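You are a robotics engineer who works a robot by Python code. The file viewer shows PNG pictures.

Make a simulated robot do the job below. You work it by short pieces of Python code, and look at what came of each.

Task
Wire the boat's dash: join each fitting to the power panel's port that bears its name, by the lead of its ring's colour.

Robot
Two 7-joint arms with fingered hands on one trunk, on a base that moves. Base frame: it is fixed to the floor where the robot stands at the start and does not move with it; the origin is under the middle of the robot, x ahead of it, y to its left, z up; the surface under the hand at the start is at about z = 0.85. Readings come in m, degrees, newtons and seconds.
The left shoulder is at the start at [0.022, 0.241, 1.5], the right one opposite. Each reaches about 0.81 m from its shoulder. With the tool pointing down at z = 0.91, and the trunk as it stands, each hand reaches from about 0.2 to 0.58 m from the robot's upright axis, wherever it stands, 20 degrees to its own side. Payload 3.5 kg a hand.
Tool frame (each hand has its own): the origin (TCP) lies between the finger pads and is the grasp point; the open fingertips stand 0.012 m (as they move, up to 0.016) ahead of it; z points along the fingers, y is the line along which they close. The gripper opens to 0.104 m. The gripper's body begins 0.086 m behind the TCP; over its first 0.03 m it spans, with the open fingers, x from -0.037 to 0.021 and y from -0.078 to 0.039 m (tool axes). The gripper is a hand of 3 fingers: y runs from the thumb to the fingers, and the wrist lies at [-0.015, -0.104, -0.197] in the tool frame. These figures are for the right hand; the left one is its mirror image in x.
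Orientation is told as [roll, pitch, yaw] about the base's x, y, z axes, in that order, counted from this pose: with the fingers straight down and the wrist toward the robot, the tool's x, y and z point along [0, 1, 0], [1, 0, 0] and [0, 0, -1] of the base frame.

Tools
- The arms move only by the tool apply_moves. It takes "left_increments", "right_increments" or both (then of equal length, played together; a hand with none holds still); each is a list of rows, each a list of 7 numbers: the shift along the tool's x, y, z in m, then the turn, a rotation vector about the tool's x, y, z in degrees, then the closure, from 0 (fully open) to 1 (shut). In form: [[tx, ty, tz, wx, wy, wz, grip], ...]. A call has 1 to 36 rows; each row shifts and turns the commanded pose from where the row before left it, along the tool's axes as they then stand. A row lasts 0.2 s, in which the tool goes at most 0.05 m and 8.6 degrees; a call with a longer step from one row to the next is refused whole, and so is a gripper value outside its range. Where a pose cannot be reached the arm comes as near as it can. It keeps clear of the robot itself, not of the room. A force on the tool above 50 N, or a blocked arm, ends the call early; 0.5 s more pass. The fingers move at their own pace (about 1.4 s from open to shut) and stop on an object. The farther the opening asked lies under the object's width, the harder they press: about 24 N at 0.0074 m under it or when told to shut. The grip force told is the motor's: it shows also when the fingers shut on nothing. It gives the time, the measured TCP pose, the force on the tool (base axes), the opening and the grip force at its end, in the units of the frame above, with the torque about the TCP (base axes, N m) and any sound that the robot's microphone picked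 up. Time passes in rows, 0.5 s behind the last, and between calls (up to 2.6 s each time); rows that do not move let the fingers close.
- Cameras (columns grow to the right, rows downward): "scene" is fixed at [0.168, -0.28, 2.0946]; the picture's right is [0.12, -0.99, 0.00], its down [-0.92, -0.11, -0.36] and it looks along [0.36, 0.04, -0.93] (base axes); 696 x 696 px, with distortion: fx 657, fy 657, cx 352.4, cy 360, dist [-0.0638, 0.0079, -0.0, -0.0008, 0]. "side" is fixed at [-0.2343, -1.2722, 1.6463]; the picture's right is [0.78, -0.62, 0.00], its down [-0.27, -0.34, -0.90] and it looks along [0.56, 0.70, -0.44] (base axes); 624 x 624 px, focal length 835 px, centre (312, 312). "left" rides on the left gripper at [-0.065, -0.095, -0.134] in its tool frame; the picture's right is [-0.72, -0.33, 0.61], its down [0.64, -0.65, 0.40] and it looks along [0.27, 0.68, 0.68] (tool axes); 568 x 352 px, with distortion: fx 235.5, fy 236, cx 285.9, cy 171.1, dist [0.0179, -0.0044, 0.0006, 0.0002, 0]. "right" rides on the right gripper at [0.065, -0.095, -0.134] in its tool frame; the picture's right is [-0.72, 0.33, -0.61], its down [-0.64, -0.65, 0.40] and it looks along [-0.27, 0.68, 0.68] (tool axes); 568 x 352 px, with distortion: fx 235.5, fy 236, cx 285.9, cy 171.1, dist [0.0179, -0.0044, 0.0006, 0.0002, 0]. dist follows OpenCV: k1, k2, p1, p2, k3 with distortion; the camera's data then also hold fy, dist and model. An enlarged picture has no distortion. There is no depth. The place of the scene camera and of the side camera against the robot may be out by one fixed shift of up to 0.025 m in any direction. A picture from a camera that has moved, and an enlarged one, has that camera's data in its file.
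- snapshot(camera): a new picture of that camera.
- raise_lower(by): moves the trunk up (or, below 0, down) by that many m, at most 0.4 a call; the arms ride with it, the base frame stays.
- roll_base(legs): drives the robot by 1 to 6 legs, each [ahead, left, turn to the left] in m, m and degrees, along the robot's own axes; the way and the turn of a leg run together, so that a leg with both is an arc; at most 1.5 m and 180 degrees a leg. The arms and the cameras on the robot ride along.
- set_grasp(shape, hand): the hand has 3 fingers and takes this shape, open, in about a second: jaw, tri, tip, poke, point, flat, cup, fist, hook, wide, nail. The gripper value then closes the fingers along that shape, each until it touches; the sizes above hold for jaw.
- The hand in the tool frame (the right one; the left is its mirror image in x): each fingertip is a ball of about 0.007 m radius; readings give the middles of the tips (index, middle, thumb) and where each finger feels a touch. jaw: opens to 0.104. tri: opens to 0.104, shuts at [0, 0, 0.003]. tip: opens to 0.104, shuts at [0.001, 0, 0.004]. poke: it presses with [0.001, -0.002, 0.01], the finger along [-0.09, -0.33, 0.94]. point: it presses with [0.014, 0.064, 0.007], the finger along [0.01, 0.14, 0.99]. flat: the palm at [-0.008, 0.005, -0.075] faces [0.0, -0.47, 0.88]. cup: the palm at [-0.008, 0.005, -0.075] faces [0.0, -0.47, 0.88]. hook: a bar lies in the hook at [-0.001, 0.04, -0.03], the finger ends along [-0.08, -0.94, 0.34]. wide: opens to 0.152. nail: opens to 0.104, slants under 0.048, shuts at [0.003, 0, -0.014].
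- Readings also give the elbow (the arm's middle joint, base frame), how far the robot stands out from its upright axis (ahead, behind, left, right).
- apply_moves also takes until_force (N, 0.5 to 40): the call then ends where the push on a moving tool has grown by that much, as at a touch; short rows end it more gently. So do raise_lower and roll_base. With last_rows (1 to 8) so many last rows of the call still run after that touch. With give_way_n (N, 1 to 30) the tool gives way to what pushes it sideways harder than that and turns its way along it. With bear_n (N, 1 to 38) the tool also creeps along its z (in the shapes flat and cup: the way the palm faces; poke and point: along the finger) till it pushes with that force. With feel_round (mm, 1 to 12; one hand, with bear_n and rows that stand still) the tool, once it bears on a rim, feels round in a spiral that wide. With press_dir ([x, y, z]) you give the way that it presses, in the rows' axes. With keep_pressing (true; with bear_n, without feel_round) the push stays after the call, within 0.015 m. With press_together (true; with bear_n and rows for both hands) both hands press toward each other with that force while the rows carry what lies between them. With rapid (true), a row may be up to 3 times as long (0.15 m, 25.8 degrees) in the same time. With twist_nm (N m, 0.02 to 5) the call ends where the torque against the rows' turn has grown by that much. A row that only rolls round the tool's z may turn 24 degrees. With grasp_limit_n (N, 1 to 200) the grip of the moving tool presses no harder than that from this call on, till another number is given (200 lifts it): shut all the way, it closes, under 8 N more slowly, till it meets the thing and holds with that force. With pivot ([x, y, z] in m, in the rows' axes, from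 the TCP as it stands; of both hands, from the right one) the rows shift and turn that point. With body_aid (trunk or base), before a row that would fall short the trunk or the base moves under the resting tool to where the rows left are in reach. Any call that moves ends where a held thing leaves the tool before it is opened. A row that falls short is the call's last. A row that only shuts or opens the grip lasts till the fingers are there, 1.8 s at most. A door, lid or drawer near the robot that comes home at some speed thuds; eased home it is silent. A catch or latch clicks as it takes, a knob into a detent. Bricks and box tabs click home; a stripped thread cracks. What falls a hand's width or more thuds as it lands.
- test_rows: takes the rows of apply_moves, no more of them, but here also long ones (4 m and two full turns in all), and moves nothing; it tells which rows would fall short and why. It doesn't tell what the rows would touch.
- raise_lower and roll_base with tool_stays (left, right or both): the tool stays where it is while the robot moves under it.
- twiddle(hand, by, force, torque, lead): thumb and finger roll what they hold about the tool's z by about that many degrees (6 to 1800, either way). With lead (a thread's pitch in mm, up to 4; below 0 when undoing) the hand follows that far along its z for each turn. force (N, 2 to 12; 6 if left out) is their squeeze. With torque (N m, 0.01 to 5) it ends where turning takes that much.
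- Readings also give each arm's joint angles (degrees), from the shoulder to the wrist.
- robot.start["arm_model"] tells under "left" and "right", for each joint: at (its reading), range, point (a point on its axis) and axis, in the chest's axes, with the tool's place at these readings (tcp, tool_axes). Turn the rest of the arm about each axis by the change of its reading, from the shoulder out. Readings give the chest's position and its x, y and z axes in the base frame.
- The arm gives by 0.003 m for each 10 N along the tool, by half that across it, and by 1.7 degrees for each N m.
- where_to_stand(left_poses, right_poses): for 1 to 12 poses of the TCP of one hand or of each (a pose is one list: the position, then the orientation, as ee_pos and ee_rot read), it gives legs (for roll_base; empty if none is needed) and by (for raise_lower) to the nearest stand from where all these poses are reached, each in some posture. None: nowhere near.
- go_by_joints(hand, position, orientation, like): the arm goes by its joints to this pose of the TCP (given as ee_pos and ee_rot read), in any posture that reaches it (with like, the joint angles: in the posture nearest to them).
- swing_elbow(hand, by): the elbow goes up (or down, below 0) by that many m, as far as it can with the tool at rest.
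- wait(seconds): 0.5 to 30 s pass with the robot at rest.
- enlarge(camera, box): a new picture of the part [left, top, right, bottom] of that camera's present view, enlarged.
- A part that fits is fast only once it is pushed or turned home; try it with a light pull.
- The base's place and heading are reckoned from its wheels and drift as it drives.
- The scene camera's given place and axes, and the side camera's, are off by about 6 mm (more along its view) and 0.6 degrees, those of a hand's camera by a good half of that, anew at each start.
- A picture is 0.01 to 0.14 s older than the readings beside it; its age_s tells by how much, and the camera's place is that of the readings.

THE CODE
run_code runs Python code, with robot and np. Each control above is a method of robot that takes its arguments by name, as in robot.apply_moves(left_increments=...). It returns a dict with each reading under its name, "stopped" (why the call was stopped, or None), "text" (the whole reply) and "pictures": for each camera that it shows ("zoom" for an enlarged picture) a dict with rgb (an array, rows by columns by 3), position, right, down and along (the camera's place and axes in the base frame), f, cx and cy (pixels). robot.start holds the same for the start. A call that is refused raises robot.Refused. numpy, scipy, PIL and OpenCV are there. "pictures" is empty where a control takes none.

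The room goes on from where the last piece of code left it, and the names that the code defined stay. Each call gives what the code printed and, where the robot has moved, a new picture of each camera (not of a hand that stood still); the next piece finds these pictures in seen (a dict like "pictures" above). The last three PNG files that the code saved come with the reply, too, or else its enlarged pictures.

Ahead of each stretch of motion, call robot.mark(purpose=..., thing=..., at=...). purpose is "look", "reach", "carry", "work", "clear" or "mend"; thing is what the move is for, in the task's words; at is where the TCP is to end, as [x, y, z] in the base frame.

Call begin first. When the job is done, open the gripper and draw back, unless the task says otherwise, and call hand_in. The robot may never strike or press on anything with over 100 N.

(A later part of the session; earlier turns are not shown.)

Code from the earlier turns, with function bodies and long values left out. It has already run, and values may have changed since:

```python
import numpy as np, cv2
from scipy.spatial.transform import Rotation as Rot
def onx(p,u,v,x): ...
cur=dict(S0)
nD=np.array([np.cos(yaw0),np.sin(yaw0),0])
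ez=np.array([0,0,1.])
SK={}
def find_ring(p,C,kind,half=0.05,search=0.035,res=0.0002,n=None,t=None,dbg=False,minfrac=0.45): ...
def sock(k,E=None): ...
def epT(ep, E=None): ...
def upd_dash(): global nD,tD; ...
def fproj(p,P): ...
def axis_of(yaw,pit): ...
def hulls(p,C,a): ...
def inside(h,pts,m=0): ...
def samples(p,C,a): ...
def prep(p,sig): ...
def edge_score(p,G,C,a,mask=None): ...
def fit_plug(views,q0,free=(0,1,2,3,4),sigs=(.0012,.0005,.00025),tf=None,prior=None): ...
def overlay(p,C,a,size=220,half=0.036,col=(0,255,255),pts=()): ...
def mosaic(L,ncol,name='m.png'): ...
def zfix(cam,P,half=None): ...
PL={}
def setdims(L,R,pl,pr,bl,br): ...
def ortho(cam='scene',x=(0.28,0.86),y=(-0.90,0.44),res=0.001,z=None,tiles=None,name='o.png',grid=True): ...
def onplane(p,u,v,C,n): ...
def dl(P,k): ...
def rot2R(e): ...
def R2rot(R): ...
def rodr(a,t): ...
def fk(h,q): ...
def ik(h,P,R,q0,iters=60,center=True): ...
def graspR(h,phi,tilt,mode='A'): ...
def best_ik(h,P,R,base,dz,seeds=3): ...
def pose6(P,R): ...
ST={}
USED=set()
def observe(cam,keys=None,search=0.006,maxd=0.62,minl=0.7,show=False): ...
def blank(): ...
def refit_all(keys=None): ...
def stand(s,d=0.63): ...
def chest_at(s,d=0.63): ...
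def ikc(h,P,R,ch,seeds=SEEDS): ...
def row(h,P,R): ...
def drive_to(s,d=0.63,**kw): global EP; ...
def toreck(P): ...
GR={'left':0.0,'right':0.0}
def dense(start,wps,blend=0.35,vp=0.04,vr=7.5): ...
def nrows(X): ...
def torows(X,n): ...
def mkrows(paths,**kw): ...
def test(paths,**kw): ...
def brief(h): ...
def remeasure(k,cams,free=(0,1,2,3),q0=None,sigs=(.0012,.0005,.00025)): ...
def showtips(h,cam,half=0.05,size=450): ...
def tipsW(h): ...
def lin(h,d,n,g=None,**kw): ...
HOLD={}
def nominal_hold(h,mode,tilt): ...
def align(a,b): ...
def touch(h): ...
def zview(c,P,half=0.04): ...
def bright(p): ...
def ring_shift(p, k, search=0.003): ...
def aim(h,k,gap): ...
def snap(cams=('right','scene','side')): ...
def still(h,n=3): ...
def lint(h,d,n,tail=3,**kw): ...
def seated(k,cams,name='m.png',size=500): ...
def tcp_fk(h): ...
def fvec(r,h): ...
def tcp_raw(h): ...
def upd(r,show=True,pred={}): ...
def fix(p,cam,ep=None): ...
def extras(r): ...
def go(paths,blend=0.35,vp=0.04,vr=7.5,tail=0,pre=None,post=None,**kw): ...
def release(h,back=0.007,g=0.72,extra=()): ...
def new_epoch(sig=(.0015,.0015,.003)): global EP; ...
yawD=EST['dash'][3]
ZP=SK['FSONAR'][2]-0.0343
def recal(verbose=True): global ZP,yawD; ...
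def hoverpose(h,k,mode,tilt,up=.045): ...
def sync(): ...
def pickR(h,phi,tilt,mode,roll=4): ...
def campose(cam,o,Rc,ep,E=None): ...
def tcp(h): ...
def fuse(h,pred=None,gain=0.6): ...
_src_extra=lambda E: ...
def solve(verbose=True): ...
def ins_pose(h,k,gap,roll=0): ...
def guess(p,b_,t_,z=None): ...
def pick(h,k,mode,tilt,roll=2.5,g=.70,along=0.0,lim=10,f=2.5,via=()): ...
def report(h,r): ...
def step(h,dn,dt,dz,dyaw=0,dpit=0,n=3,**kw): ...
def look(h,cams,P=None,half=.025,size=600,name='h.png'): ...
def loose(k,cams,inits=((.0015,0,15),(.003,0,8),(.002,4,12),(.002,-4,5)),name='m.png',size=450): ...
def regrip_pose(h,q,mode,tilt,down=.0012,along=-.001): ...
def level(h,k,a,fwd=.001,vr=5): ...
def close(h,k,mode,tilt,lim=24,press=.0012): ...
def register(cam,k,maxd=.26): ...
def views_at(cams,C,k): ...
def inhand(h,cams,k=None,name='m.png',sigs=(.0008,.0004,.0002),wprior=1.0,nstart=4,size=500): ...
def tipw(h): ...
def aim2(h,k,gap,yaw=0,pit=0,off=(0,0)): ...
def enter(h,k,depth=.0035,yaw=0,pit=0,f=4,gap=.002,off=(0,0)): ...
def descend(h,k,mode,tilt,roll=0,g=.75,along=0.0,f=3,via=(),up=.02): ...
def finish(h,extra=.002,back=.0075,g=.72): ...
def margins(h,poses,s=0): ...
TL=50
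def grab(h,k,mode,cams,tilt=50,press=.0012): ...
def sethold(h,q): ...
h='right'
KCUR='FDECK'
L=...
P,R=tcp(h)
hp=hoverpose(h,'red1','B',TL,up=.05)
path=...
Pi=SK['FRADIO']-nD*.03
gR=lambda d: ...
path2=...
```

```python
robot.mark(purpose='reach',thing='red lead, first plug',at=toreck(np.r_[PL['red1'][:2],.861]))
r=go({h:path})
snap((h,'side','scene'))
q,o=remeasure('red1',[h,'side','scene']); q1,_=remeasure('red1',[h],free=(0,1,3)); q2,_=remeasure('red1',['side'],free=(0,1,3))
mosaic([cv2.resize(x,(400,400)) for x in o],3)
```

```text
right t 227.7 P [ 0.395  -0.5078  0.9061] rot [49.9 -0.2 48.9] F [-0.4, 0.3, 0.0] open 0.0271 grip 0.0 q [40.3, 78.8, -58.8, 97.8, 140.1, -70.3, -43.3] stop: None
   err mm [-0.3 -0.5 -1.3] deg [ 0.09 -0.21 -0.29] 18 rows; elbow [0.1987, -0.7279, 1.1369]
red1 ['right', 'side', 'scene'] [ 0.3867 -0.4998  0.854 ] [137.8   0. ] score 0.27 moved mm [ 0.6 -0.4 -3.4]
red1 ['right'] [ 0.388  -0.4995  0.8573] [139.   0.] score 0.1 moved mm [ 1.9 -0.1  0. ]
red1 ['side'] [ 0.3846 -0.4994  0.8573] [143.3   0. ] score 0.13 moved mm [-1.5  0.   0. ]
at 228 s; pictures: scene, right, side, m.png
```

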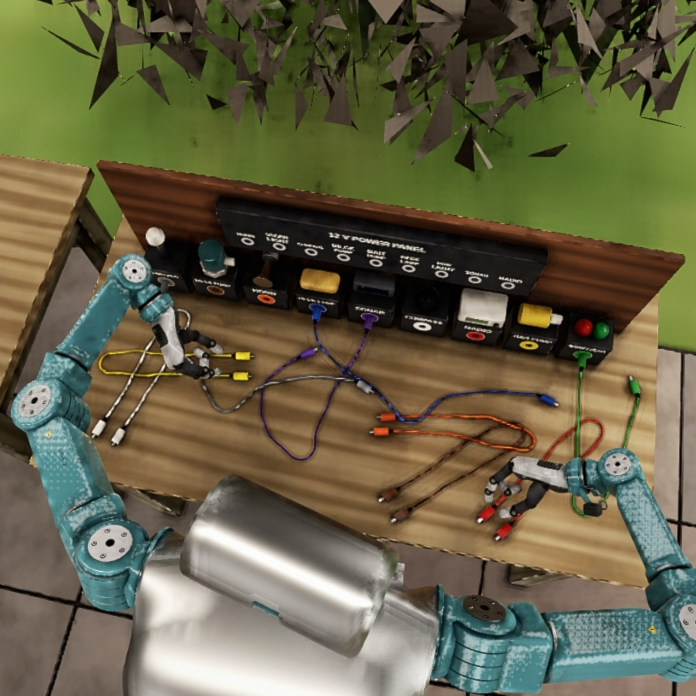

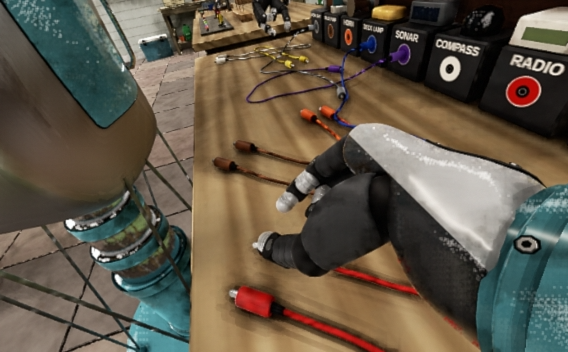

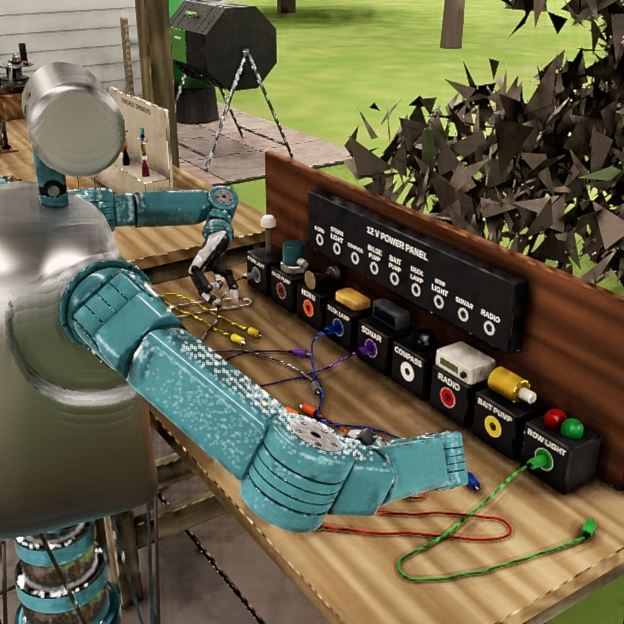

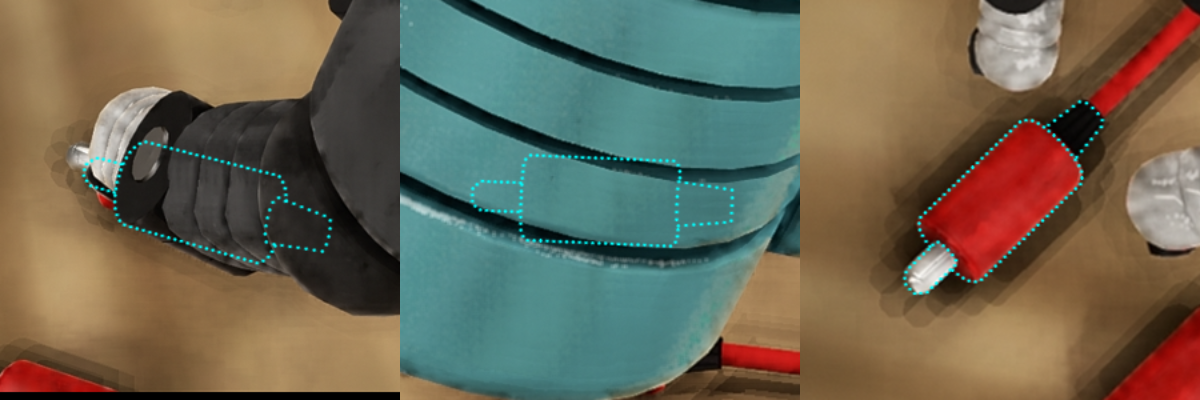

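```python
q,_=remeasure('red1',['scene'],free=(0,1,3)); PL['red1']=(PL['red1']+q)/2
r=descend(h,'red1','B',TL,along=-.001,g=.76)
snap((h,'side','scene'))
mosaic([showtips(h,c,half=.04) for c in (h,'scene')],2)
```

```text
red1 ['scene'] [ 0.3864 -0.4992  0.8573] [137.8   0. ] score 0.51 moved mm [0.2 0.2 0. ]
right t 228.8 P [ 0.3892 -0.5018  0.8641] rot [49.9  0.  49. ] F [0.1, 0.3, -0.5] open 0.0254 grip 0.1 q [41.0, 76.0, -65.4, 95.0, 140.1, -66.9, -48.3] stop: None
   err mm [ 0.1 -0.8 -0.7] deg [-0.07 -0.08  0.51] 3 rows; elbow [0.2045, -0.724, 1.1235]
  >> right_touch: [-, -, [-0.0045, -0.022, 0.0122]] | stopped in row 5 (right hand): the force on the tool changed by as much as was asked; the commanded pose now lies on the row's line, as far along as the tool got
right t 230.2 P [ 0.3904 -0.5008  0.8619] rot [49.8 -0.2 48.9] F [0.7, -0.2, 1.8] open 0.0231 grip 0.0 q [40.9, 75.7, -65.3, 94.8, 139.8, -66.8, -48.2] stop: stopped in row 5 (right hand): the force on the tool changed by as much as was asked; the commanded pose now lies on the row's line, as far along as the tool got
TCP over table mm 12.1 tips [[-0.0003, 0.0197, 0.0035], [-0.0094, -0.0039, -0.0472], [0.0004, -0.0199, 0.0032]]
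at 230 s; pictures: scene, right, side, m.png
```

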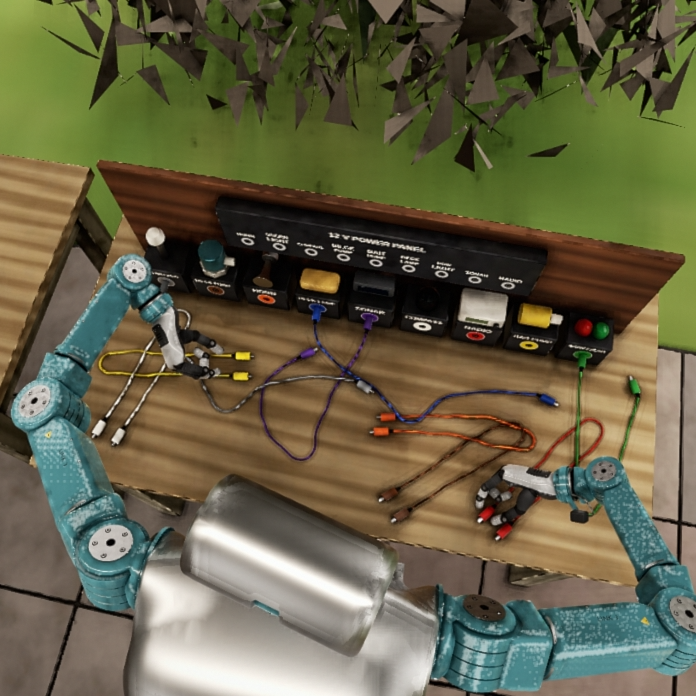

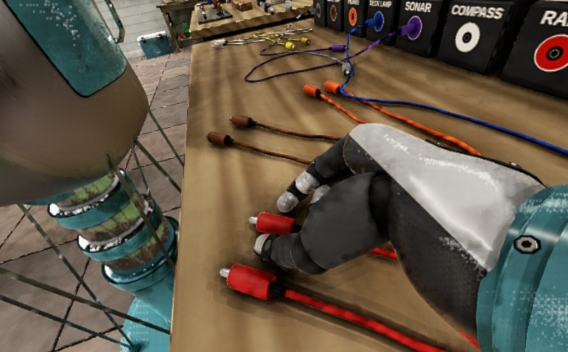

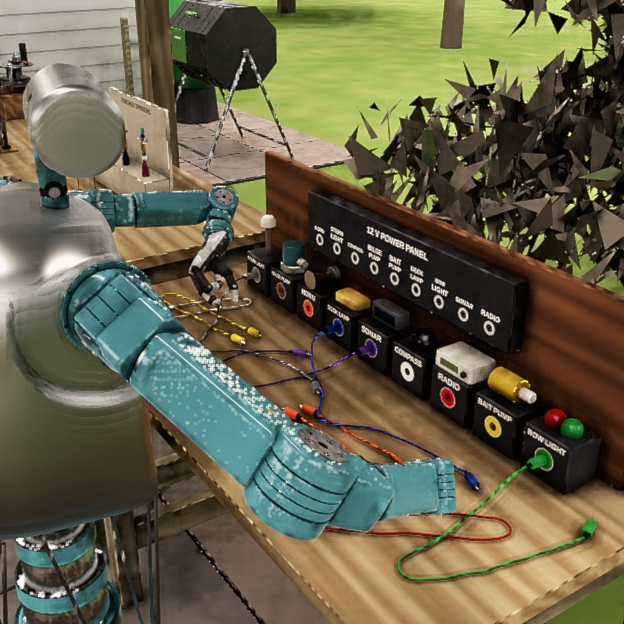

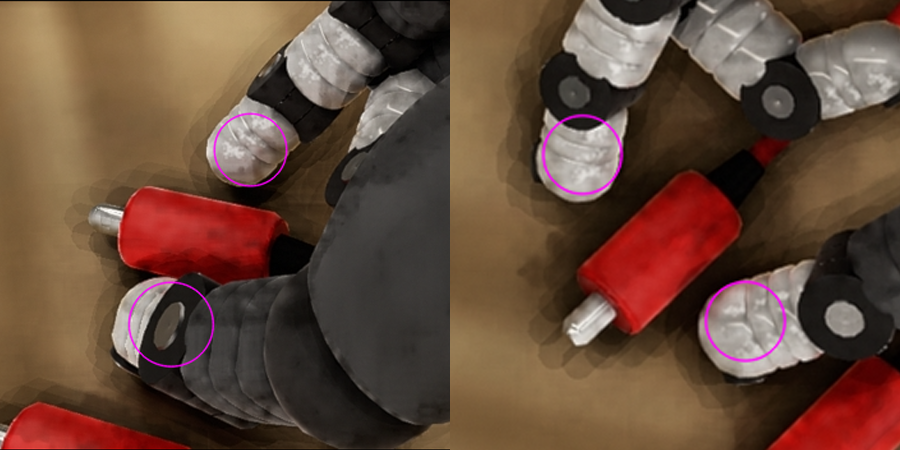

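```python
q=grab(h,'red1','B',[h,'scene'],press=.0016)
```

```text
>> left_mean force: [0.05, 0.14, 0.08] | right_mean force: [-0.08, -0.45, 2.0] | right_touch: [[0.0011, 0.0075, 0.0031], -, [0.0013, -0.007, 0.0029]]
right t 231.7 P [ 0.3892 -0.5009  0.8595] rot [49.8 -0.2 48.9] F [0.2, -0.7, 0.6] open 0.0187 grip 11.0 q [40.7, 75.6, -65.3, 94.6, 139.8, -66.7, -48.4] stop: None
c [ 0.4 -1.5  3.9]
[[0.0021, 0.0108, 0.0023], [-0.009, -0.0037, -0.0562], [0.0022, -0.0119, 0.0009]] [[0.0011, 0.0075, 0.0031], None, [0.0013, -0.007, 0.0029]]
red1 ['right', 'scene'] [ 0.3868 -0.4986  0.8577] [140.1  -0.6] score 0.33 moved mm [0.6 0.7 0.3]
fit c [0.7 0.2 3.7] below TCP 1.9
at 232 s; pictures: scene, right, side, m.png
```

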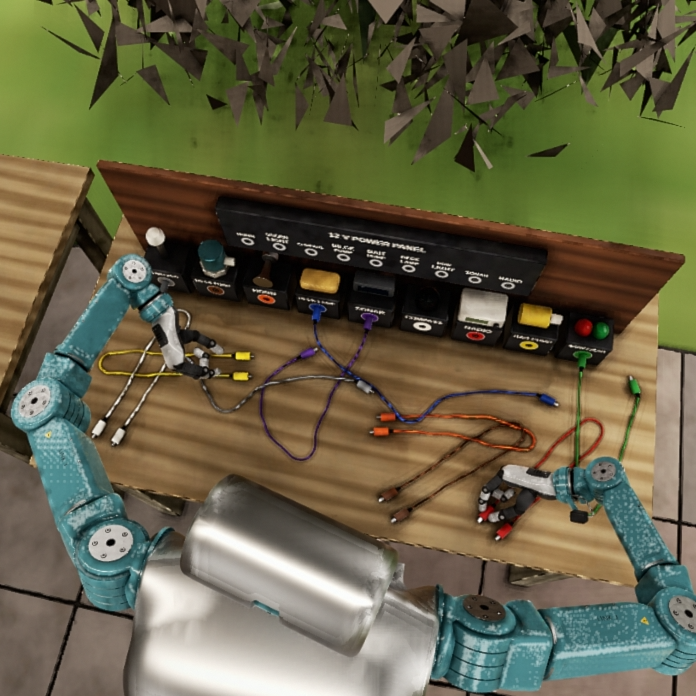

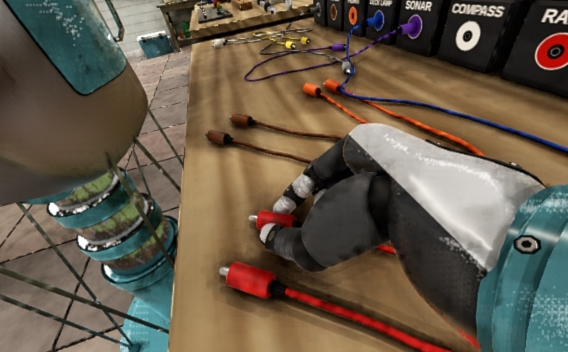

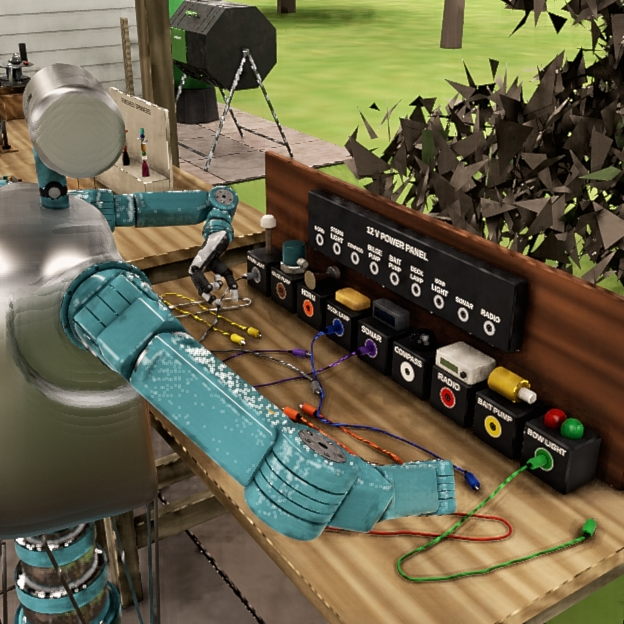

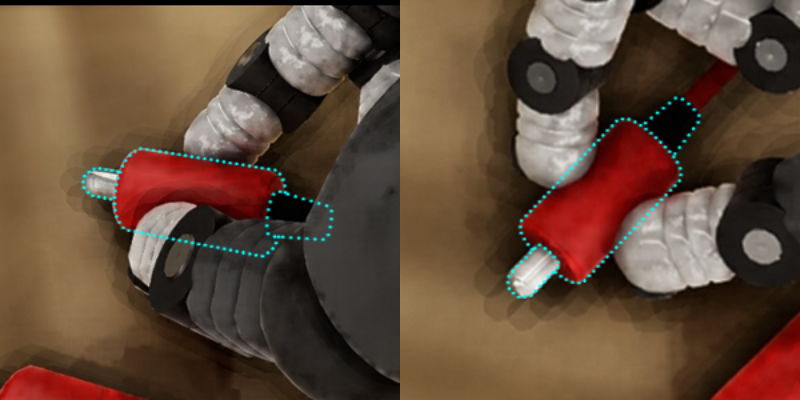

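```python
PL['red1']=np.r_[q[:2],ZP,q[3],0]; TB=56
def reseat(h,k,mode,tilt,roll,g=.79,along=-.001):
    q=PL[k]; Rr=pickR(h,q[3],tilt,mode,roll); G=np.r_[q[:2],ZP]+axis_of(q[3],0)*along-Rr@np.array([0,-.0006,.003])
    P,R=tcp(h); w=np.degrees(Rot.from_matrix(R.T@Rr).as_rotvec()); d0=(G-P)*[1,1,0]+ez*.0035
    rows=[[0,0,0,0,0,0,g],[*map(float,R.T@d0),*map(float,w/2),g],[0,0,0,*map(float,w/2),g]]+[[*map(float,Rr.T@(-ez*.001)),0,0,0,g]]*7
    r=upd(robot.apply_moves(**{h+'_increments':rows[:3]}),False)
    r=upd(robot.apply_moves(**{h+'_increments':rows[3:]},until_force=3),False); GR[h]=g; extras(r); brief(h); print(ST[h+'_fingertips']); return r
test({h:[(tcp(h)[0]+ez*.05,gR(139),1),(np.array([.5,-.5,.99]),graspR(h,np.radians(85),TB,'B'),1),(np.array([.62,-.47,.97]),graspR(h,np.radians(25),TB,'B'),1),(SK['FRADIO']-nD*.01,graspR(h,yawD,TB,'B'),1)]})
r=reseat(h,'red1','B',TB,2.0)
```

```text
23 rows: every row is in reach | right fingertips at the last pose, as now bent (base frame): [[0.726, -0.468, 0.89], [0.672, -0.449, 0.915], [0.726, -0.445, 0.891]]
  >> right_touch: [[-0.0048, 0.0191, 0.011], -, -] | stopped in row 5 (right hand): the force on the tool changed by as much as was asked; the commanded pose now lies on the row's line, as far along as the tool got
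right t 234.8 P [ 0.3898 -0.4985  0.8616] rot [56.   2.4 49.9] F [-0.6, 0.0, 1.6] open 0.0227 grip 0.1 q [42.0, 71.7, -65.7, 89.5, 140.0, -73.0, -44.2] stop: stopped in row 5 (right hand): the force on the tool changed by as much as was asked; the commanded pose now lies on the row's line, as far along as the tool got
[[0.001, 0.0185, 0.0035], [-0.0086, -0.0037, -0.0471], [-0.0002, -0.0191, 0.0023]]
at 235 s; pictures: scene, right, side
```

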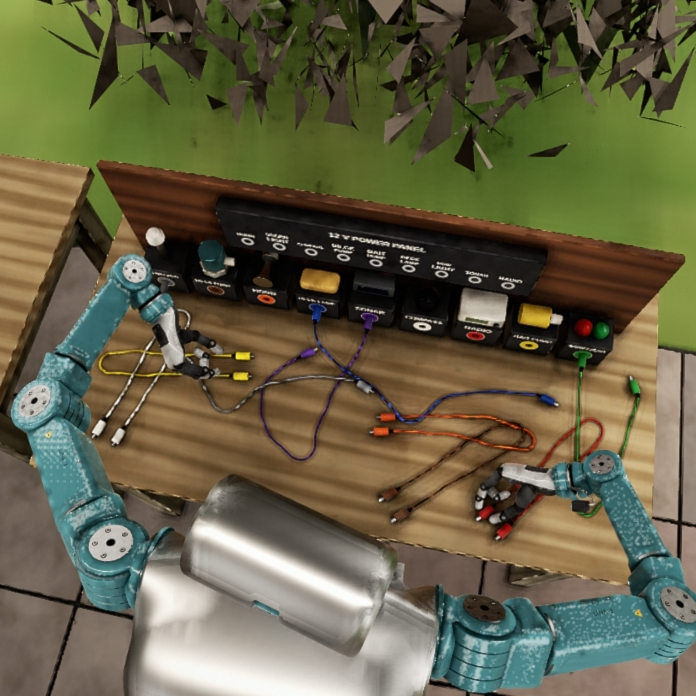

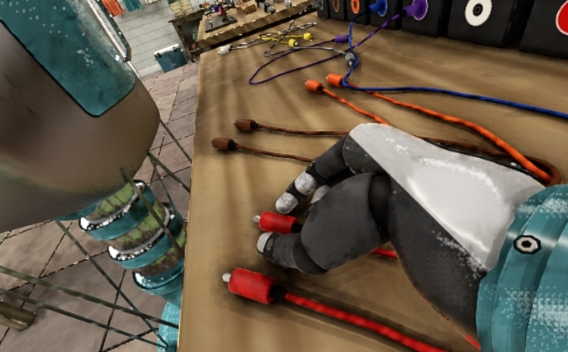

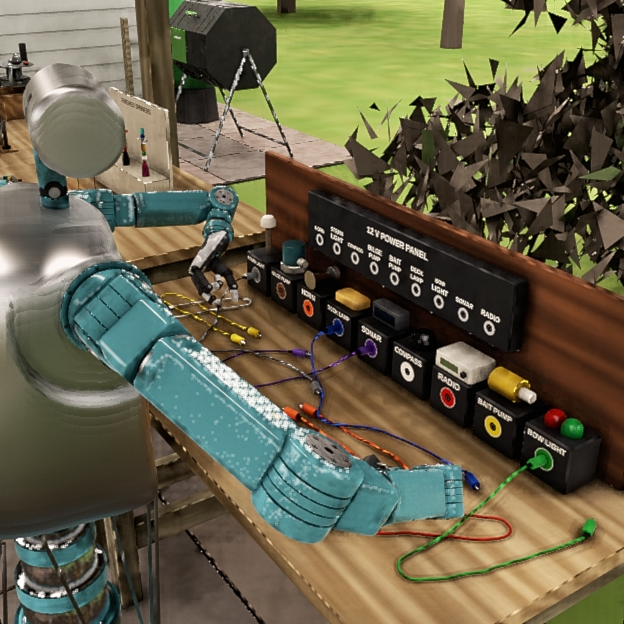

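```python
q=grab(h,'red1','B',[h,'scene'],tilt=TB,press=.0018)
```

```text
>> left_mean force: [0.07, -0.46, 0.17] | right_mean force: [0.22, 0.24, 2.16] | right_touch: [[0.0011, 0.008, 0.0031], -, [-0.0013, -0.0061, 0.0022]]
right t 236.3 P [ 0.3899 -0.4987  0.8607] rot [56.   2.4 49.9] F [0.1, 0.9, 1.6] open 0.0164 grip 23.8 q [42.0, 71.6, -65.8, 89.3, 139.9, -72.9, -44.3] stop: None
c [-1.5 -1.5  3.9]
[[0.0026, 0.0116, 0.0033], [-0.0084, -0.0036, -0.0579], [-0.0003, -0.0107, 0.0013]] [[0.0011, 0.008, 0.0031], None, [-0.0013, -0.0061, 0.0022]]
red1 ['right', 'scene'] [ 0.3885 -0.4963  0.8593] [140.6  -0.4] score 0.32 moved mm [1.7 2.3 2. ]
fit c [0.3 1.1 2.9] below TCP 1.4
at 236 s; pictures: scene, right, side, m.png
```

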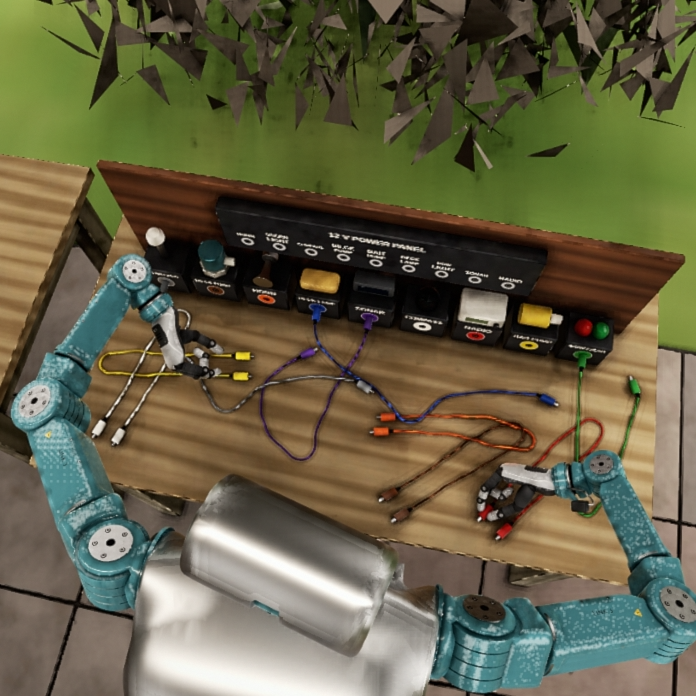

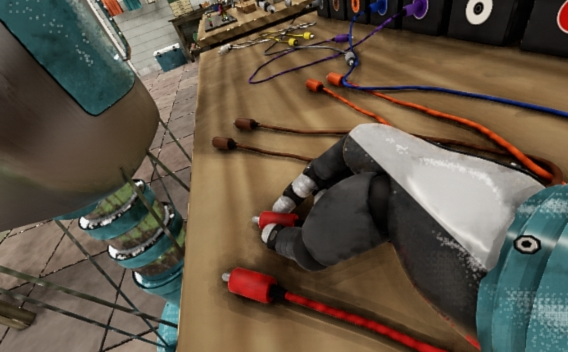

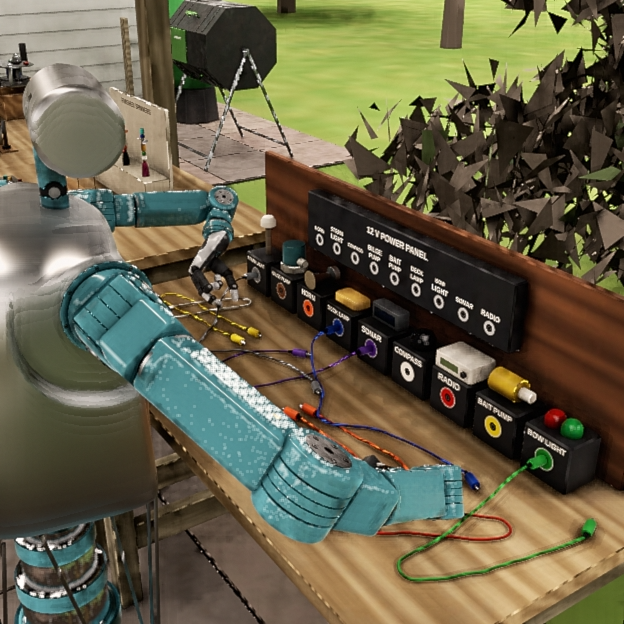

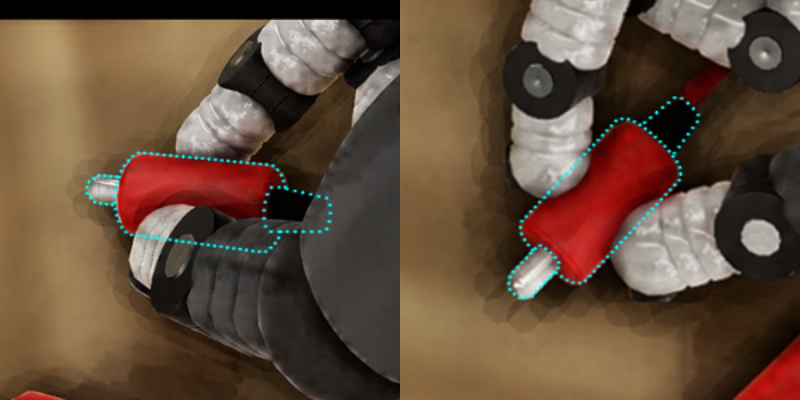

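```python
sethold(h,q); KCUR='FRADIO'
def carry(h,k,mids,gap=.006,dz=.0018,vp=.035,vr=6.5,lift=.03,dry=False,roll=0):
    Pi,Ri=ins_pose(h,k,gap,roll); Pi=Pi+ez*dz; P,R=tcp(h); H=HOLD[h]
    path=([(P+ez*lift,R,1.)] if lift else [])+[(np.array(p),graspR(h,np.radians(d),H['tilt'],H['mode']),1.) for p,d in mids]+[(Pi-nD*.012+ez*.004,Ri,1.),(Pi,Ri,1.)]
    rt=test({h:path},vp=vp,vr=vr)
    if dry or 'every row is in reach' not in rt['text']: return None
    robot.mark(purpose='carry',thing=NAME[k],at=toreck(Pi))
    r=go({h:path},vp=vp,vr=vr,tail=1); print(ST[h+'_fingertips'],ST.get(h+'_touch')); return r
COL=dict(STERN='grey',BILGE='brown',HORN='orange',DECK='blue',SONAR='purple',COMPASS='white',RADIO='red',BAIT='yellow',BOW='green')
FULL=dict(STERN='STERN LIGHT',BILGE='BILGE PUMP',HORN='HORN',DECK='DECK LAMP',SONAR='SONAR',COMPASS='COMPASS',RADIO='RADIO',BAIT='BAIT PUMP',BOW='BOW LIGHT')
NAME={k:'%s plug for the %s'%(COL[k[1:]],FULL[k[1:]]+' fitting' if k[0]=='F' else "power panel's "+FULL[k[1:]]+' port') for k in SK}
r=carry(h,KCUR,[((.42,-.52,.95),128),((.52,-.51,.985),80),((.63,-.47,.955),22)])
snap((h,'side','scene'))
vs=inhand(h,['side','scene',h],KCUR,nstart=5,size=500,wprior=.5)
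```

```text
26 rows: every row is in reach | right fingertips at the last pose, as now bent (base frame): [[0.704, -0.467, 0.892], [0.65, -0.446, 0.918], [0.703, -0.444, 0.892]]
  >> heard: thud | stopped in row 17 (right hand): the held thing left the tool; the commanded pose is now the measured one
right t 241.3 P [ 0.565  -0.4952  0.9708] rot [ 56.5   0.5 -34.9] F [0.0, 0.4, -1.0] open 0.0013 grip 0.0 q [-7.3, 51.0, 6.1, 131.5, 39.5, -43.6, 83.8] stop: stopped in row 17 (right hand): the held thing left the tool; the commanded pose is now the measured one
   err mm [-134.   -41.9   76. ] deg [ 0.51  0.13 60.61] 27 rows; elbow [0.1242, -0.6656, 1.0086]
[[0.0007, 0.0088, 0.0039], [-0.0098, -0.0039, -0.0479], [0.0001, -0.0089, 0.0036]] None
 reg right [ 0.6 -1.1 -0.7] [('FRADIO', [-0.2, -1.3, -0.1], 0.61), ('FCOMPASS', [-0.3, -1.8, -0.2], 0.41), ('PSONAR', [-0.5, -1.2, -0.6], 0.61), ('PRADIO', [-0.4, -0.9, -0.5], 0.59)]
  0.079 tip-socket (n,t,z) [-145.7  -30.4   78.2] yaw,pitch off [54.7  1.2]
  0.070 tip-socket (n,t,z) [-148.4  -30.    80.3] yaw,pitch off [59.5  6.9]
  0.068 tip-socket (n,t,z) [-147.5  -29.4   77.9] yaw,pitch off [62.1 -0.9]
in hand c mm [0.9 0.8 3.9] below TCP 1.4 tilt 55.3 skew 5.2
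at 241 s; pictures: scene, right, side, m.png
```

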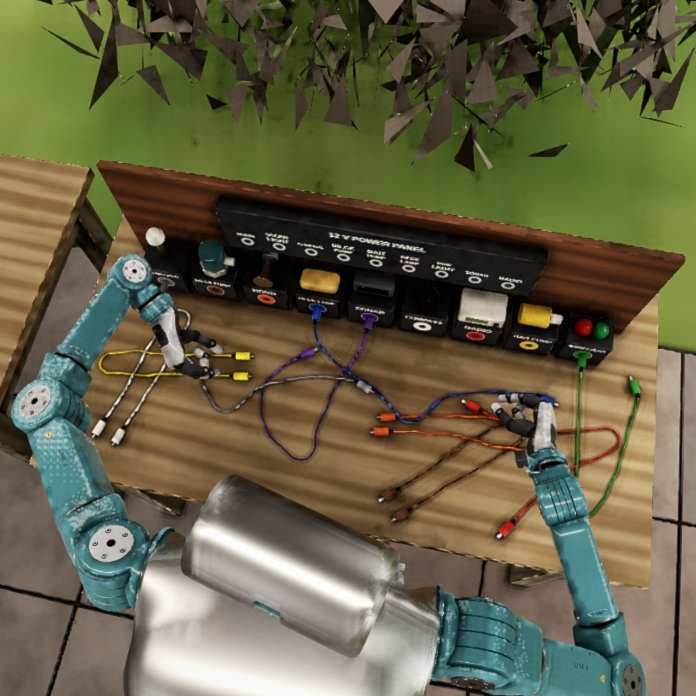

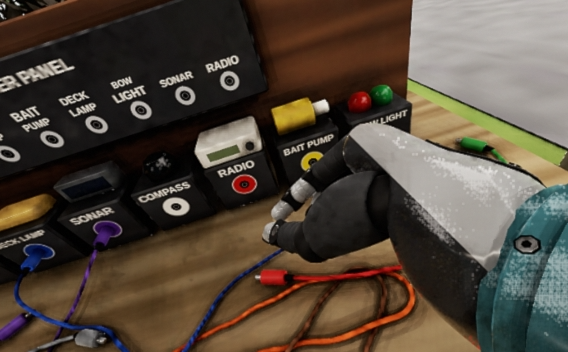

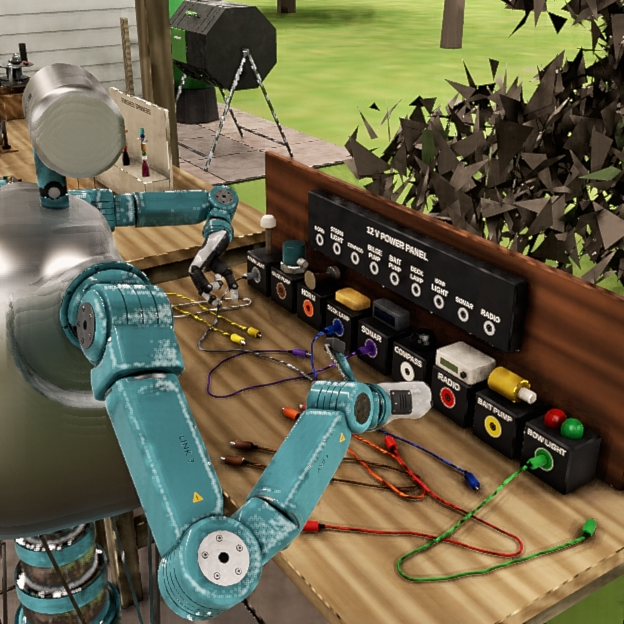

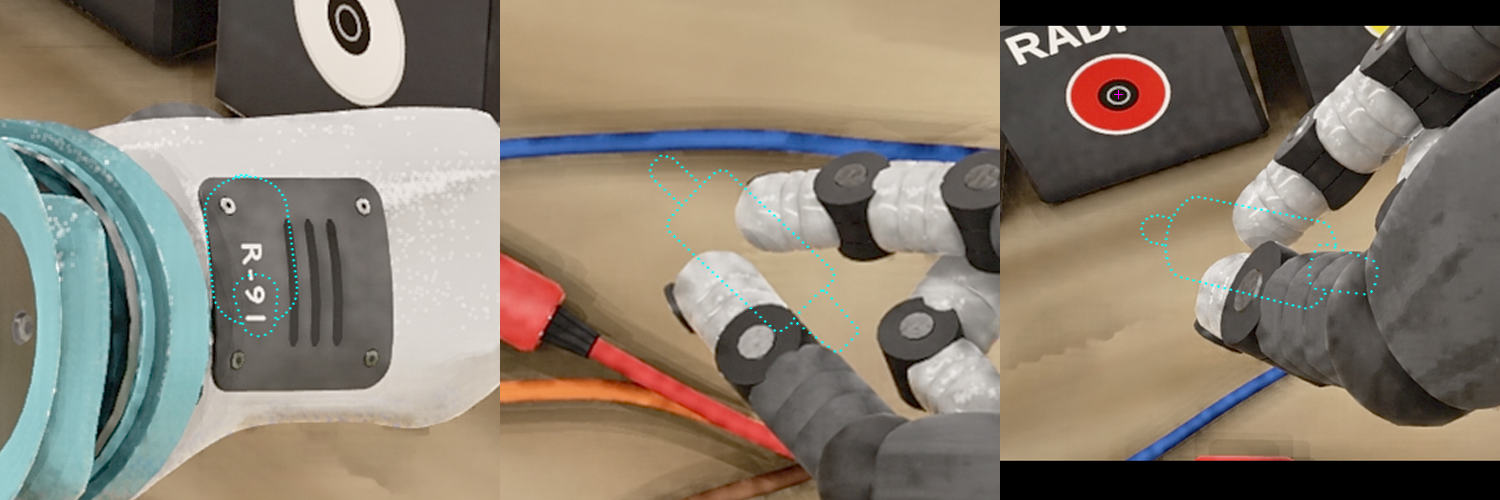

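```python
p=fix(cur['scene'],'scene')
q0=guess(p,(480,410),(460,400)); 
q,o=remeasure('red1',['scene','side',h],q0=q0,sigs=(.003,.0012,.0005,.00025),free=(0,1,2,3,4)); PL['red1']=q
mosaic([cv2.resize(x,(400,400)) for x in o],3)
o=ortho()
for ph in (62,):
    print(margins('right',[(np.r_[q[:2],.861],graspR('right',q[3],50,'A'))]), margins('right',[(SK['FRADIO']-nD*.012,graspR('right',yawD,50,'A'))]))
rows=mkrows({h:[(tcp(h)[0]+ez*.03,tcp(h)[1],1.),(np.array([.63,-.47,.955]),gR(22),1.)]}); print(set(r_[6] for r_ in rows['right_increments']))
```

```text
red1 ['scene', 'side', 'right'] [ 0.5928 -0.4619  0.8584] [64.9 -2.2] score 0.39 moved mm [-2.6 -4.5  1.1]
[24] [27]
{1.0}
at 241 s; pictures: m.png, o.png
```

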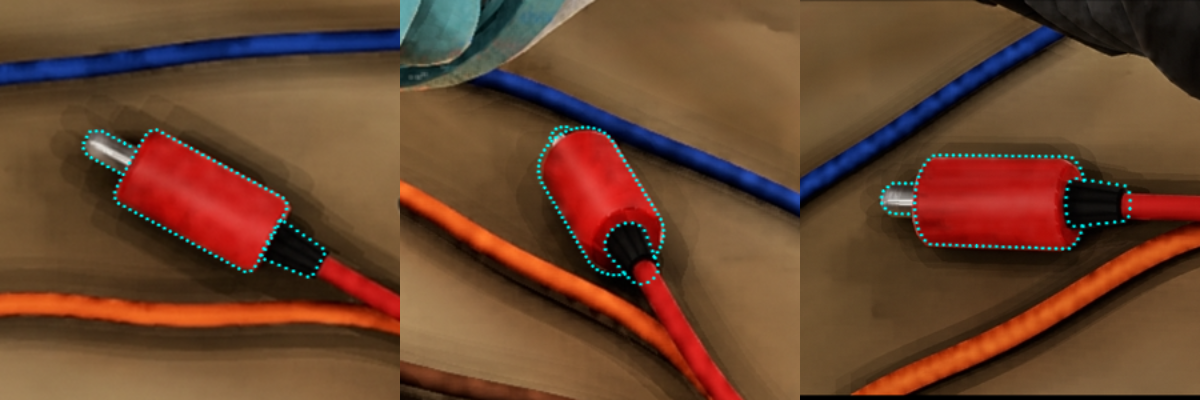

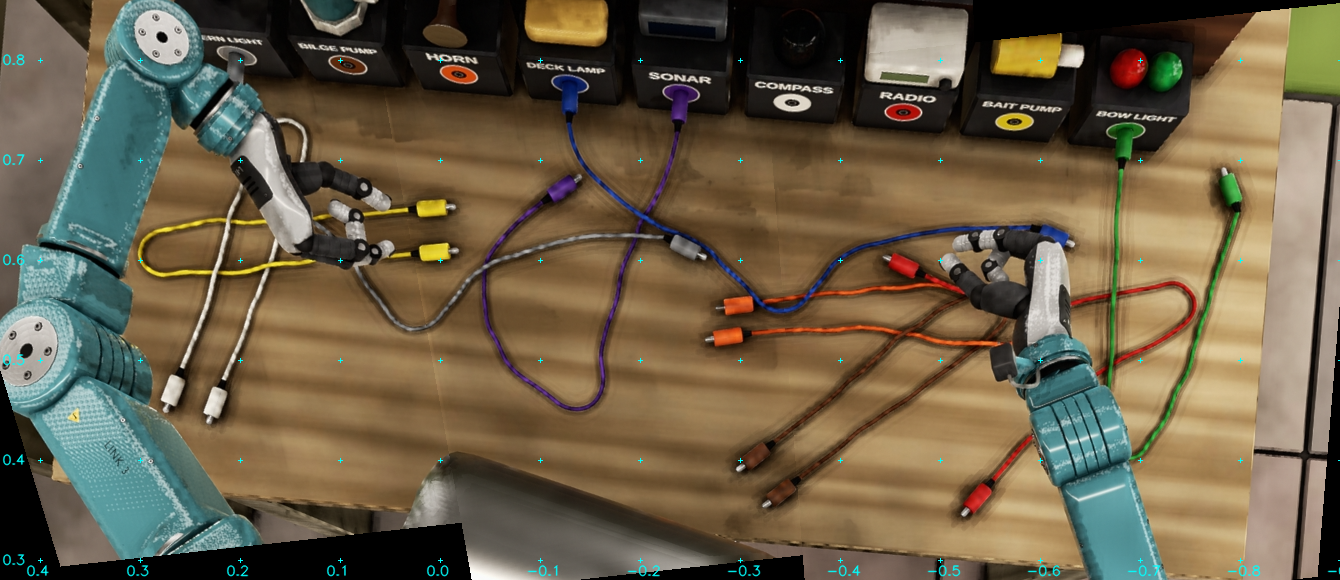

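```python
PL['red1']=np.r_[q[:2],ZP,q[3],0]
gA=lambda d,t=50,hh=None:graspR(hh or h,np.radians(d),t,'A')
hp=hoverpose(h,'red1','A',TL,up=.045)
path=[(np.array([.56,-.495,.975]),gA(-80,-25),.85),(np.array([.565,-.49,.965]),gA(-15,12),.79),(np.array([.58,-.48,.94]),gA(35,40),.79),(hp[0]+[.004,0,0],hp[1],.79)]
rt=test({h:path+[(np.r_[q[:2],.86],hp[1],.79),(np.r_[q[:2],.92],hp[1],.79),(SK['FRADIO']-nD*.01,gA(-5),1)]})
if 'every row' in rt['text']:
    robot.mark(purpose='mend',thing='red plug that slipped out',at=toreck(np.r_[q[:2],.861]))
    r=go({h:path},vr=8)
    snap((h,'side','scene'))
    q,o=remeasure('red1',[h,'side','scene'],free=(0,1,3)); q1,_=remeasure('red1',[h],free=(0,1,3))
    mosaic([cv2.resize(x,(400,400)) for x in o],3)
```

```text
43 rows: every row is in reach | right fingertips at the last pose, as now bent (base frame): [[0.728, -0.449, 0.887], [0.694, -0.458, 0.928], [0.726, -0.464, 0.889]]
right t 247.7 P [ 0.5917 -0.4723  0.9023] rot [-50.   -0.1 155.1] F [0.0, -0.2, -0.1] open 0.0235 grip 0.1 q [54.7, 36.8, -33.0, 58.9, 106.3, -109.6, -161.5] stop: None
   err mm [ 0.1  0.6 -0. ] deg [0.04 0.09 0.17] 29 rows; elbow [0.3531, -0.6195, 1.0453]
red1 ['right', 'side', 'scene'] [ 0.5933 -0.462   0.8573] [65.9  0. ] score 0.17 moved mm [ 0.6 -0.1  0. ]
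red1 ['right'] [ 0.5924 -0.4603  0.8573] [58.6  0. ] score 0.3 moved mm [-0.3  1.7  0. ]
at 248 s; pictures: scene, right, side, m.png
```

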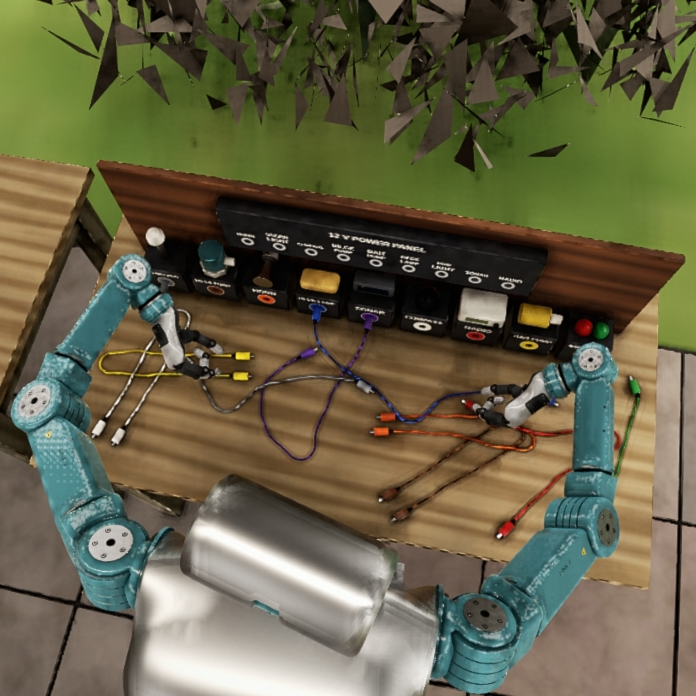

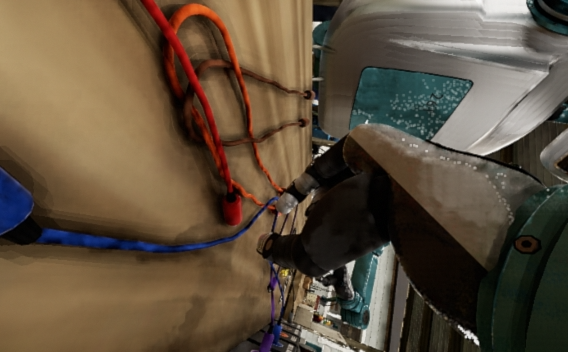

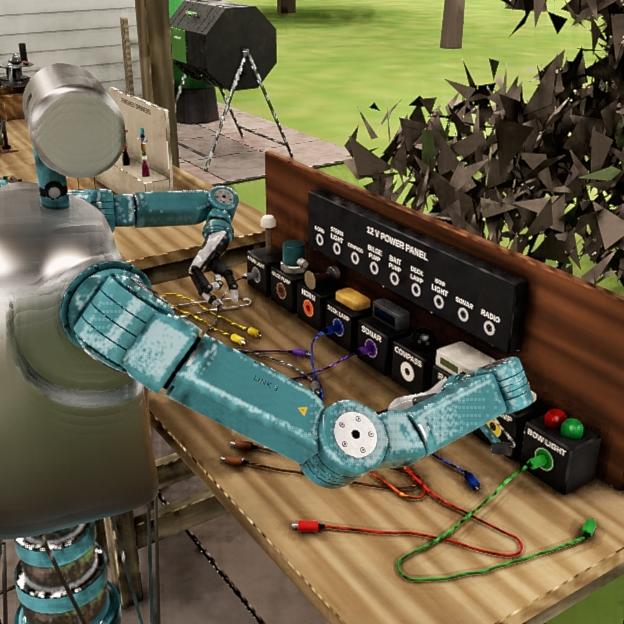

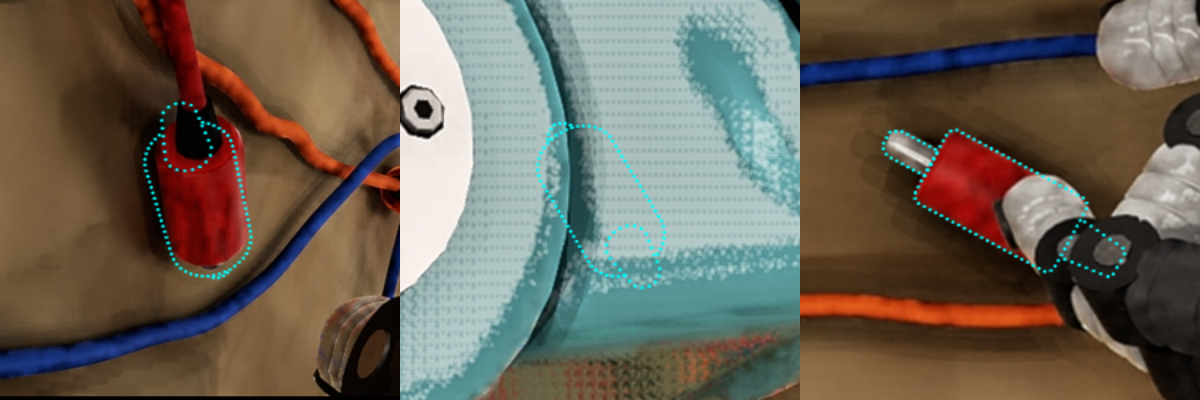

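```python
def descend(h,k,mode,tilt,roll=0,g=.75,along=0.0,f=3,via=(),up=.02,side=0.):
    q=PL[k]; C=np.r_[q[:2],ZP]; a=axis_of(q[3],0); R=pickR(h,q[3],tilt,mode,roll)
    G=C+a*along-R@np.array([0,-.0006+side,.003])      # side>0: hand shifted toward the thumb
    r=go({h:list(via)+[(G+ez*up,R,g),(G+ez*.0055,R,g)]},vp=.025,vr=7,blend=.25)
    if r['stopped']: return r
    P,R=tcp(h); d=G-ez*.005-P; n=8; dh=d*[1,1,0]; dv=d*[0,0,1]
    r=upd(robot.apply_moves(**{h+'_increments':[[*map(float,R.T@(dv/n+(dh if i==0 else 0))),0,0,0,g] for i in range(n)]},until_force=f),False); extras(r); brief(h)
    print('TCP over table mm',round((tcp(h)[0][2]-ZP+.0075)*1000,1), 'tips',ST[h+'_fingertips']); return r
r=descend(h,'red1','A',51,g=.79,along=0,side=.004)
snap((h,'side','scene'))
mosaic([showtips(h,c,half=.04) for c in (h,'scene')],2)
```

```text
right t 248.6 P [ 0.5954 -0.4654  0.8641] rot [-50.8   0.1 155.1] F [-0.1, -0.2, 0.0] open 0.0235 grip 0.0 q [53.9, 33.5, -34.2, 52.1, 103.1, -107.7, -168.3] stop: None
   err mm [ 0.6  0.1 -0.6] deg [-0.22 -0.01  0.17] 3 rows; elbow [0.3597, -0.6039, 1.0317]
  >> right_touch: [-, -, [0.0031, -0.0213, 0.013]] | stopped in row 5 (right hand): the force on the tool changed by as much as was asked; the commanded pose now lies on the row's line, as far along as the tool got
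right t 250.1 P [ 0.5943 -0.4663  0.86  ] rot [-50.7   0.1 155. ] F [-0.6, 0.2, 1.0] open 0.0176 grip 0.0 q [53.6, 33.6, -34.2, 52.0, 102.9, -107.6, -168.7] stop: stopped in row 5 (right hand): the force on the tool changed by as much as was asked; the commanded pose now lies on the row's line, as far along as the tool got
TCP over table mm 10.2 tips [[-0.0002, 0.0177, 0.0048], [-0.0091, -0.0044, -0.0474], [-0.0004, -0.0191, 0.0022]]
at 250 s; pictures: scene, right, side, m.png
```

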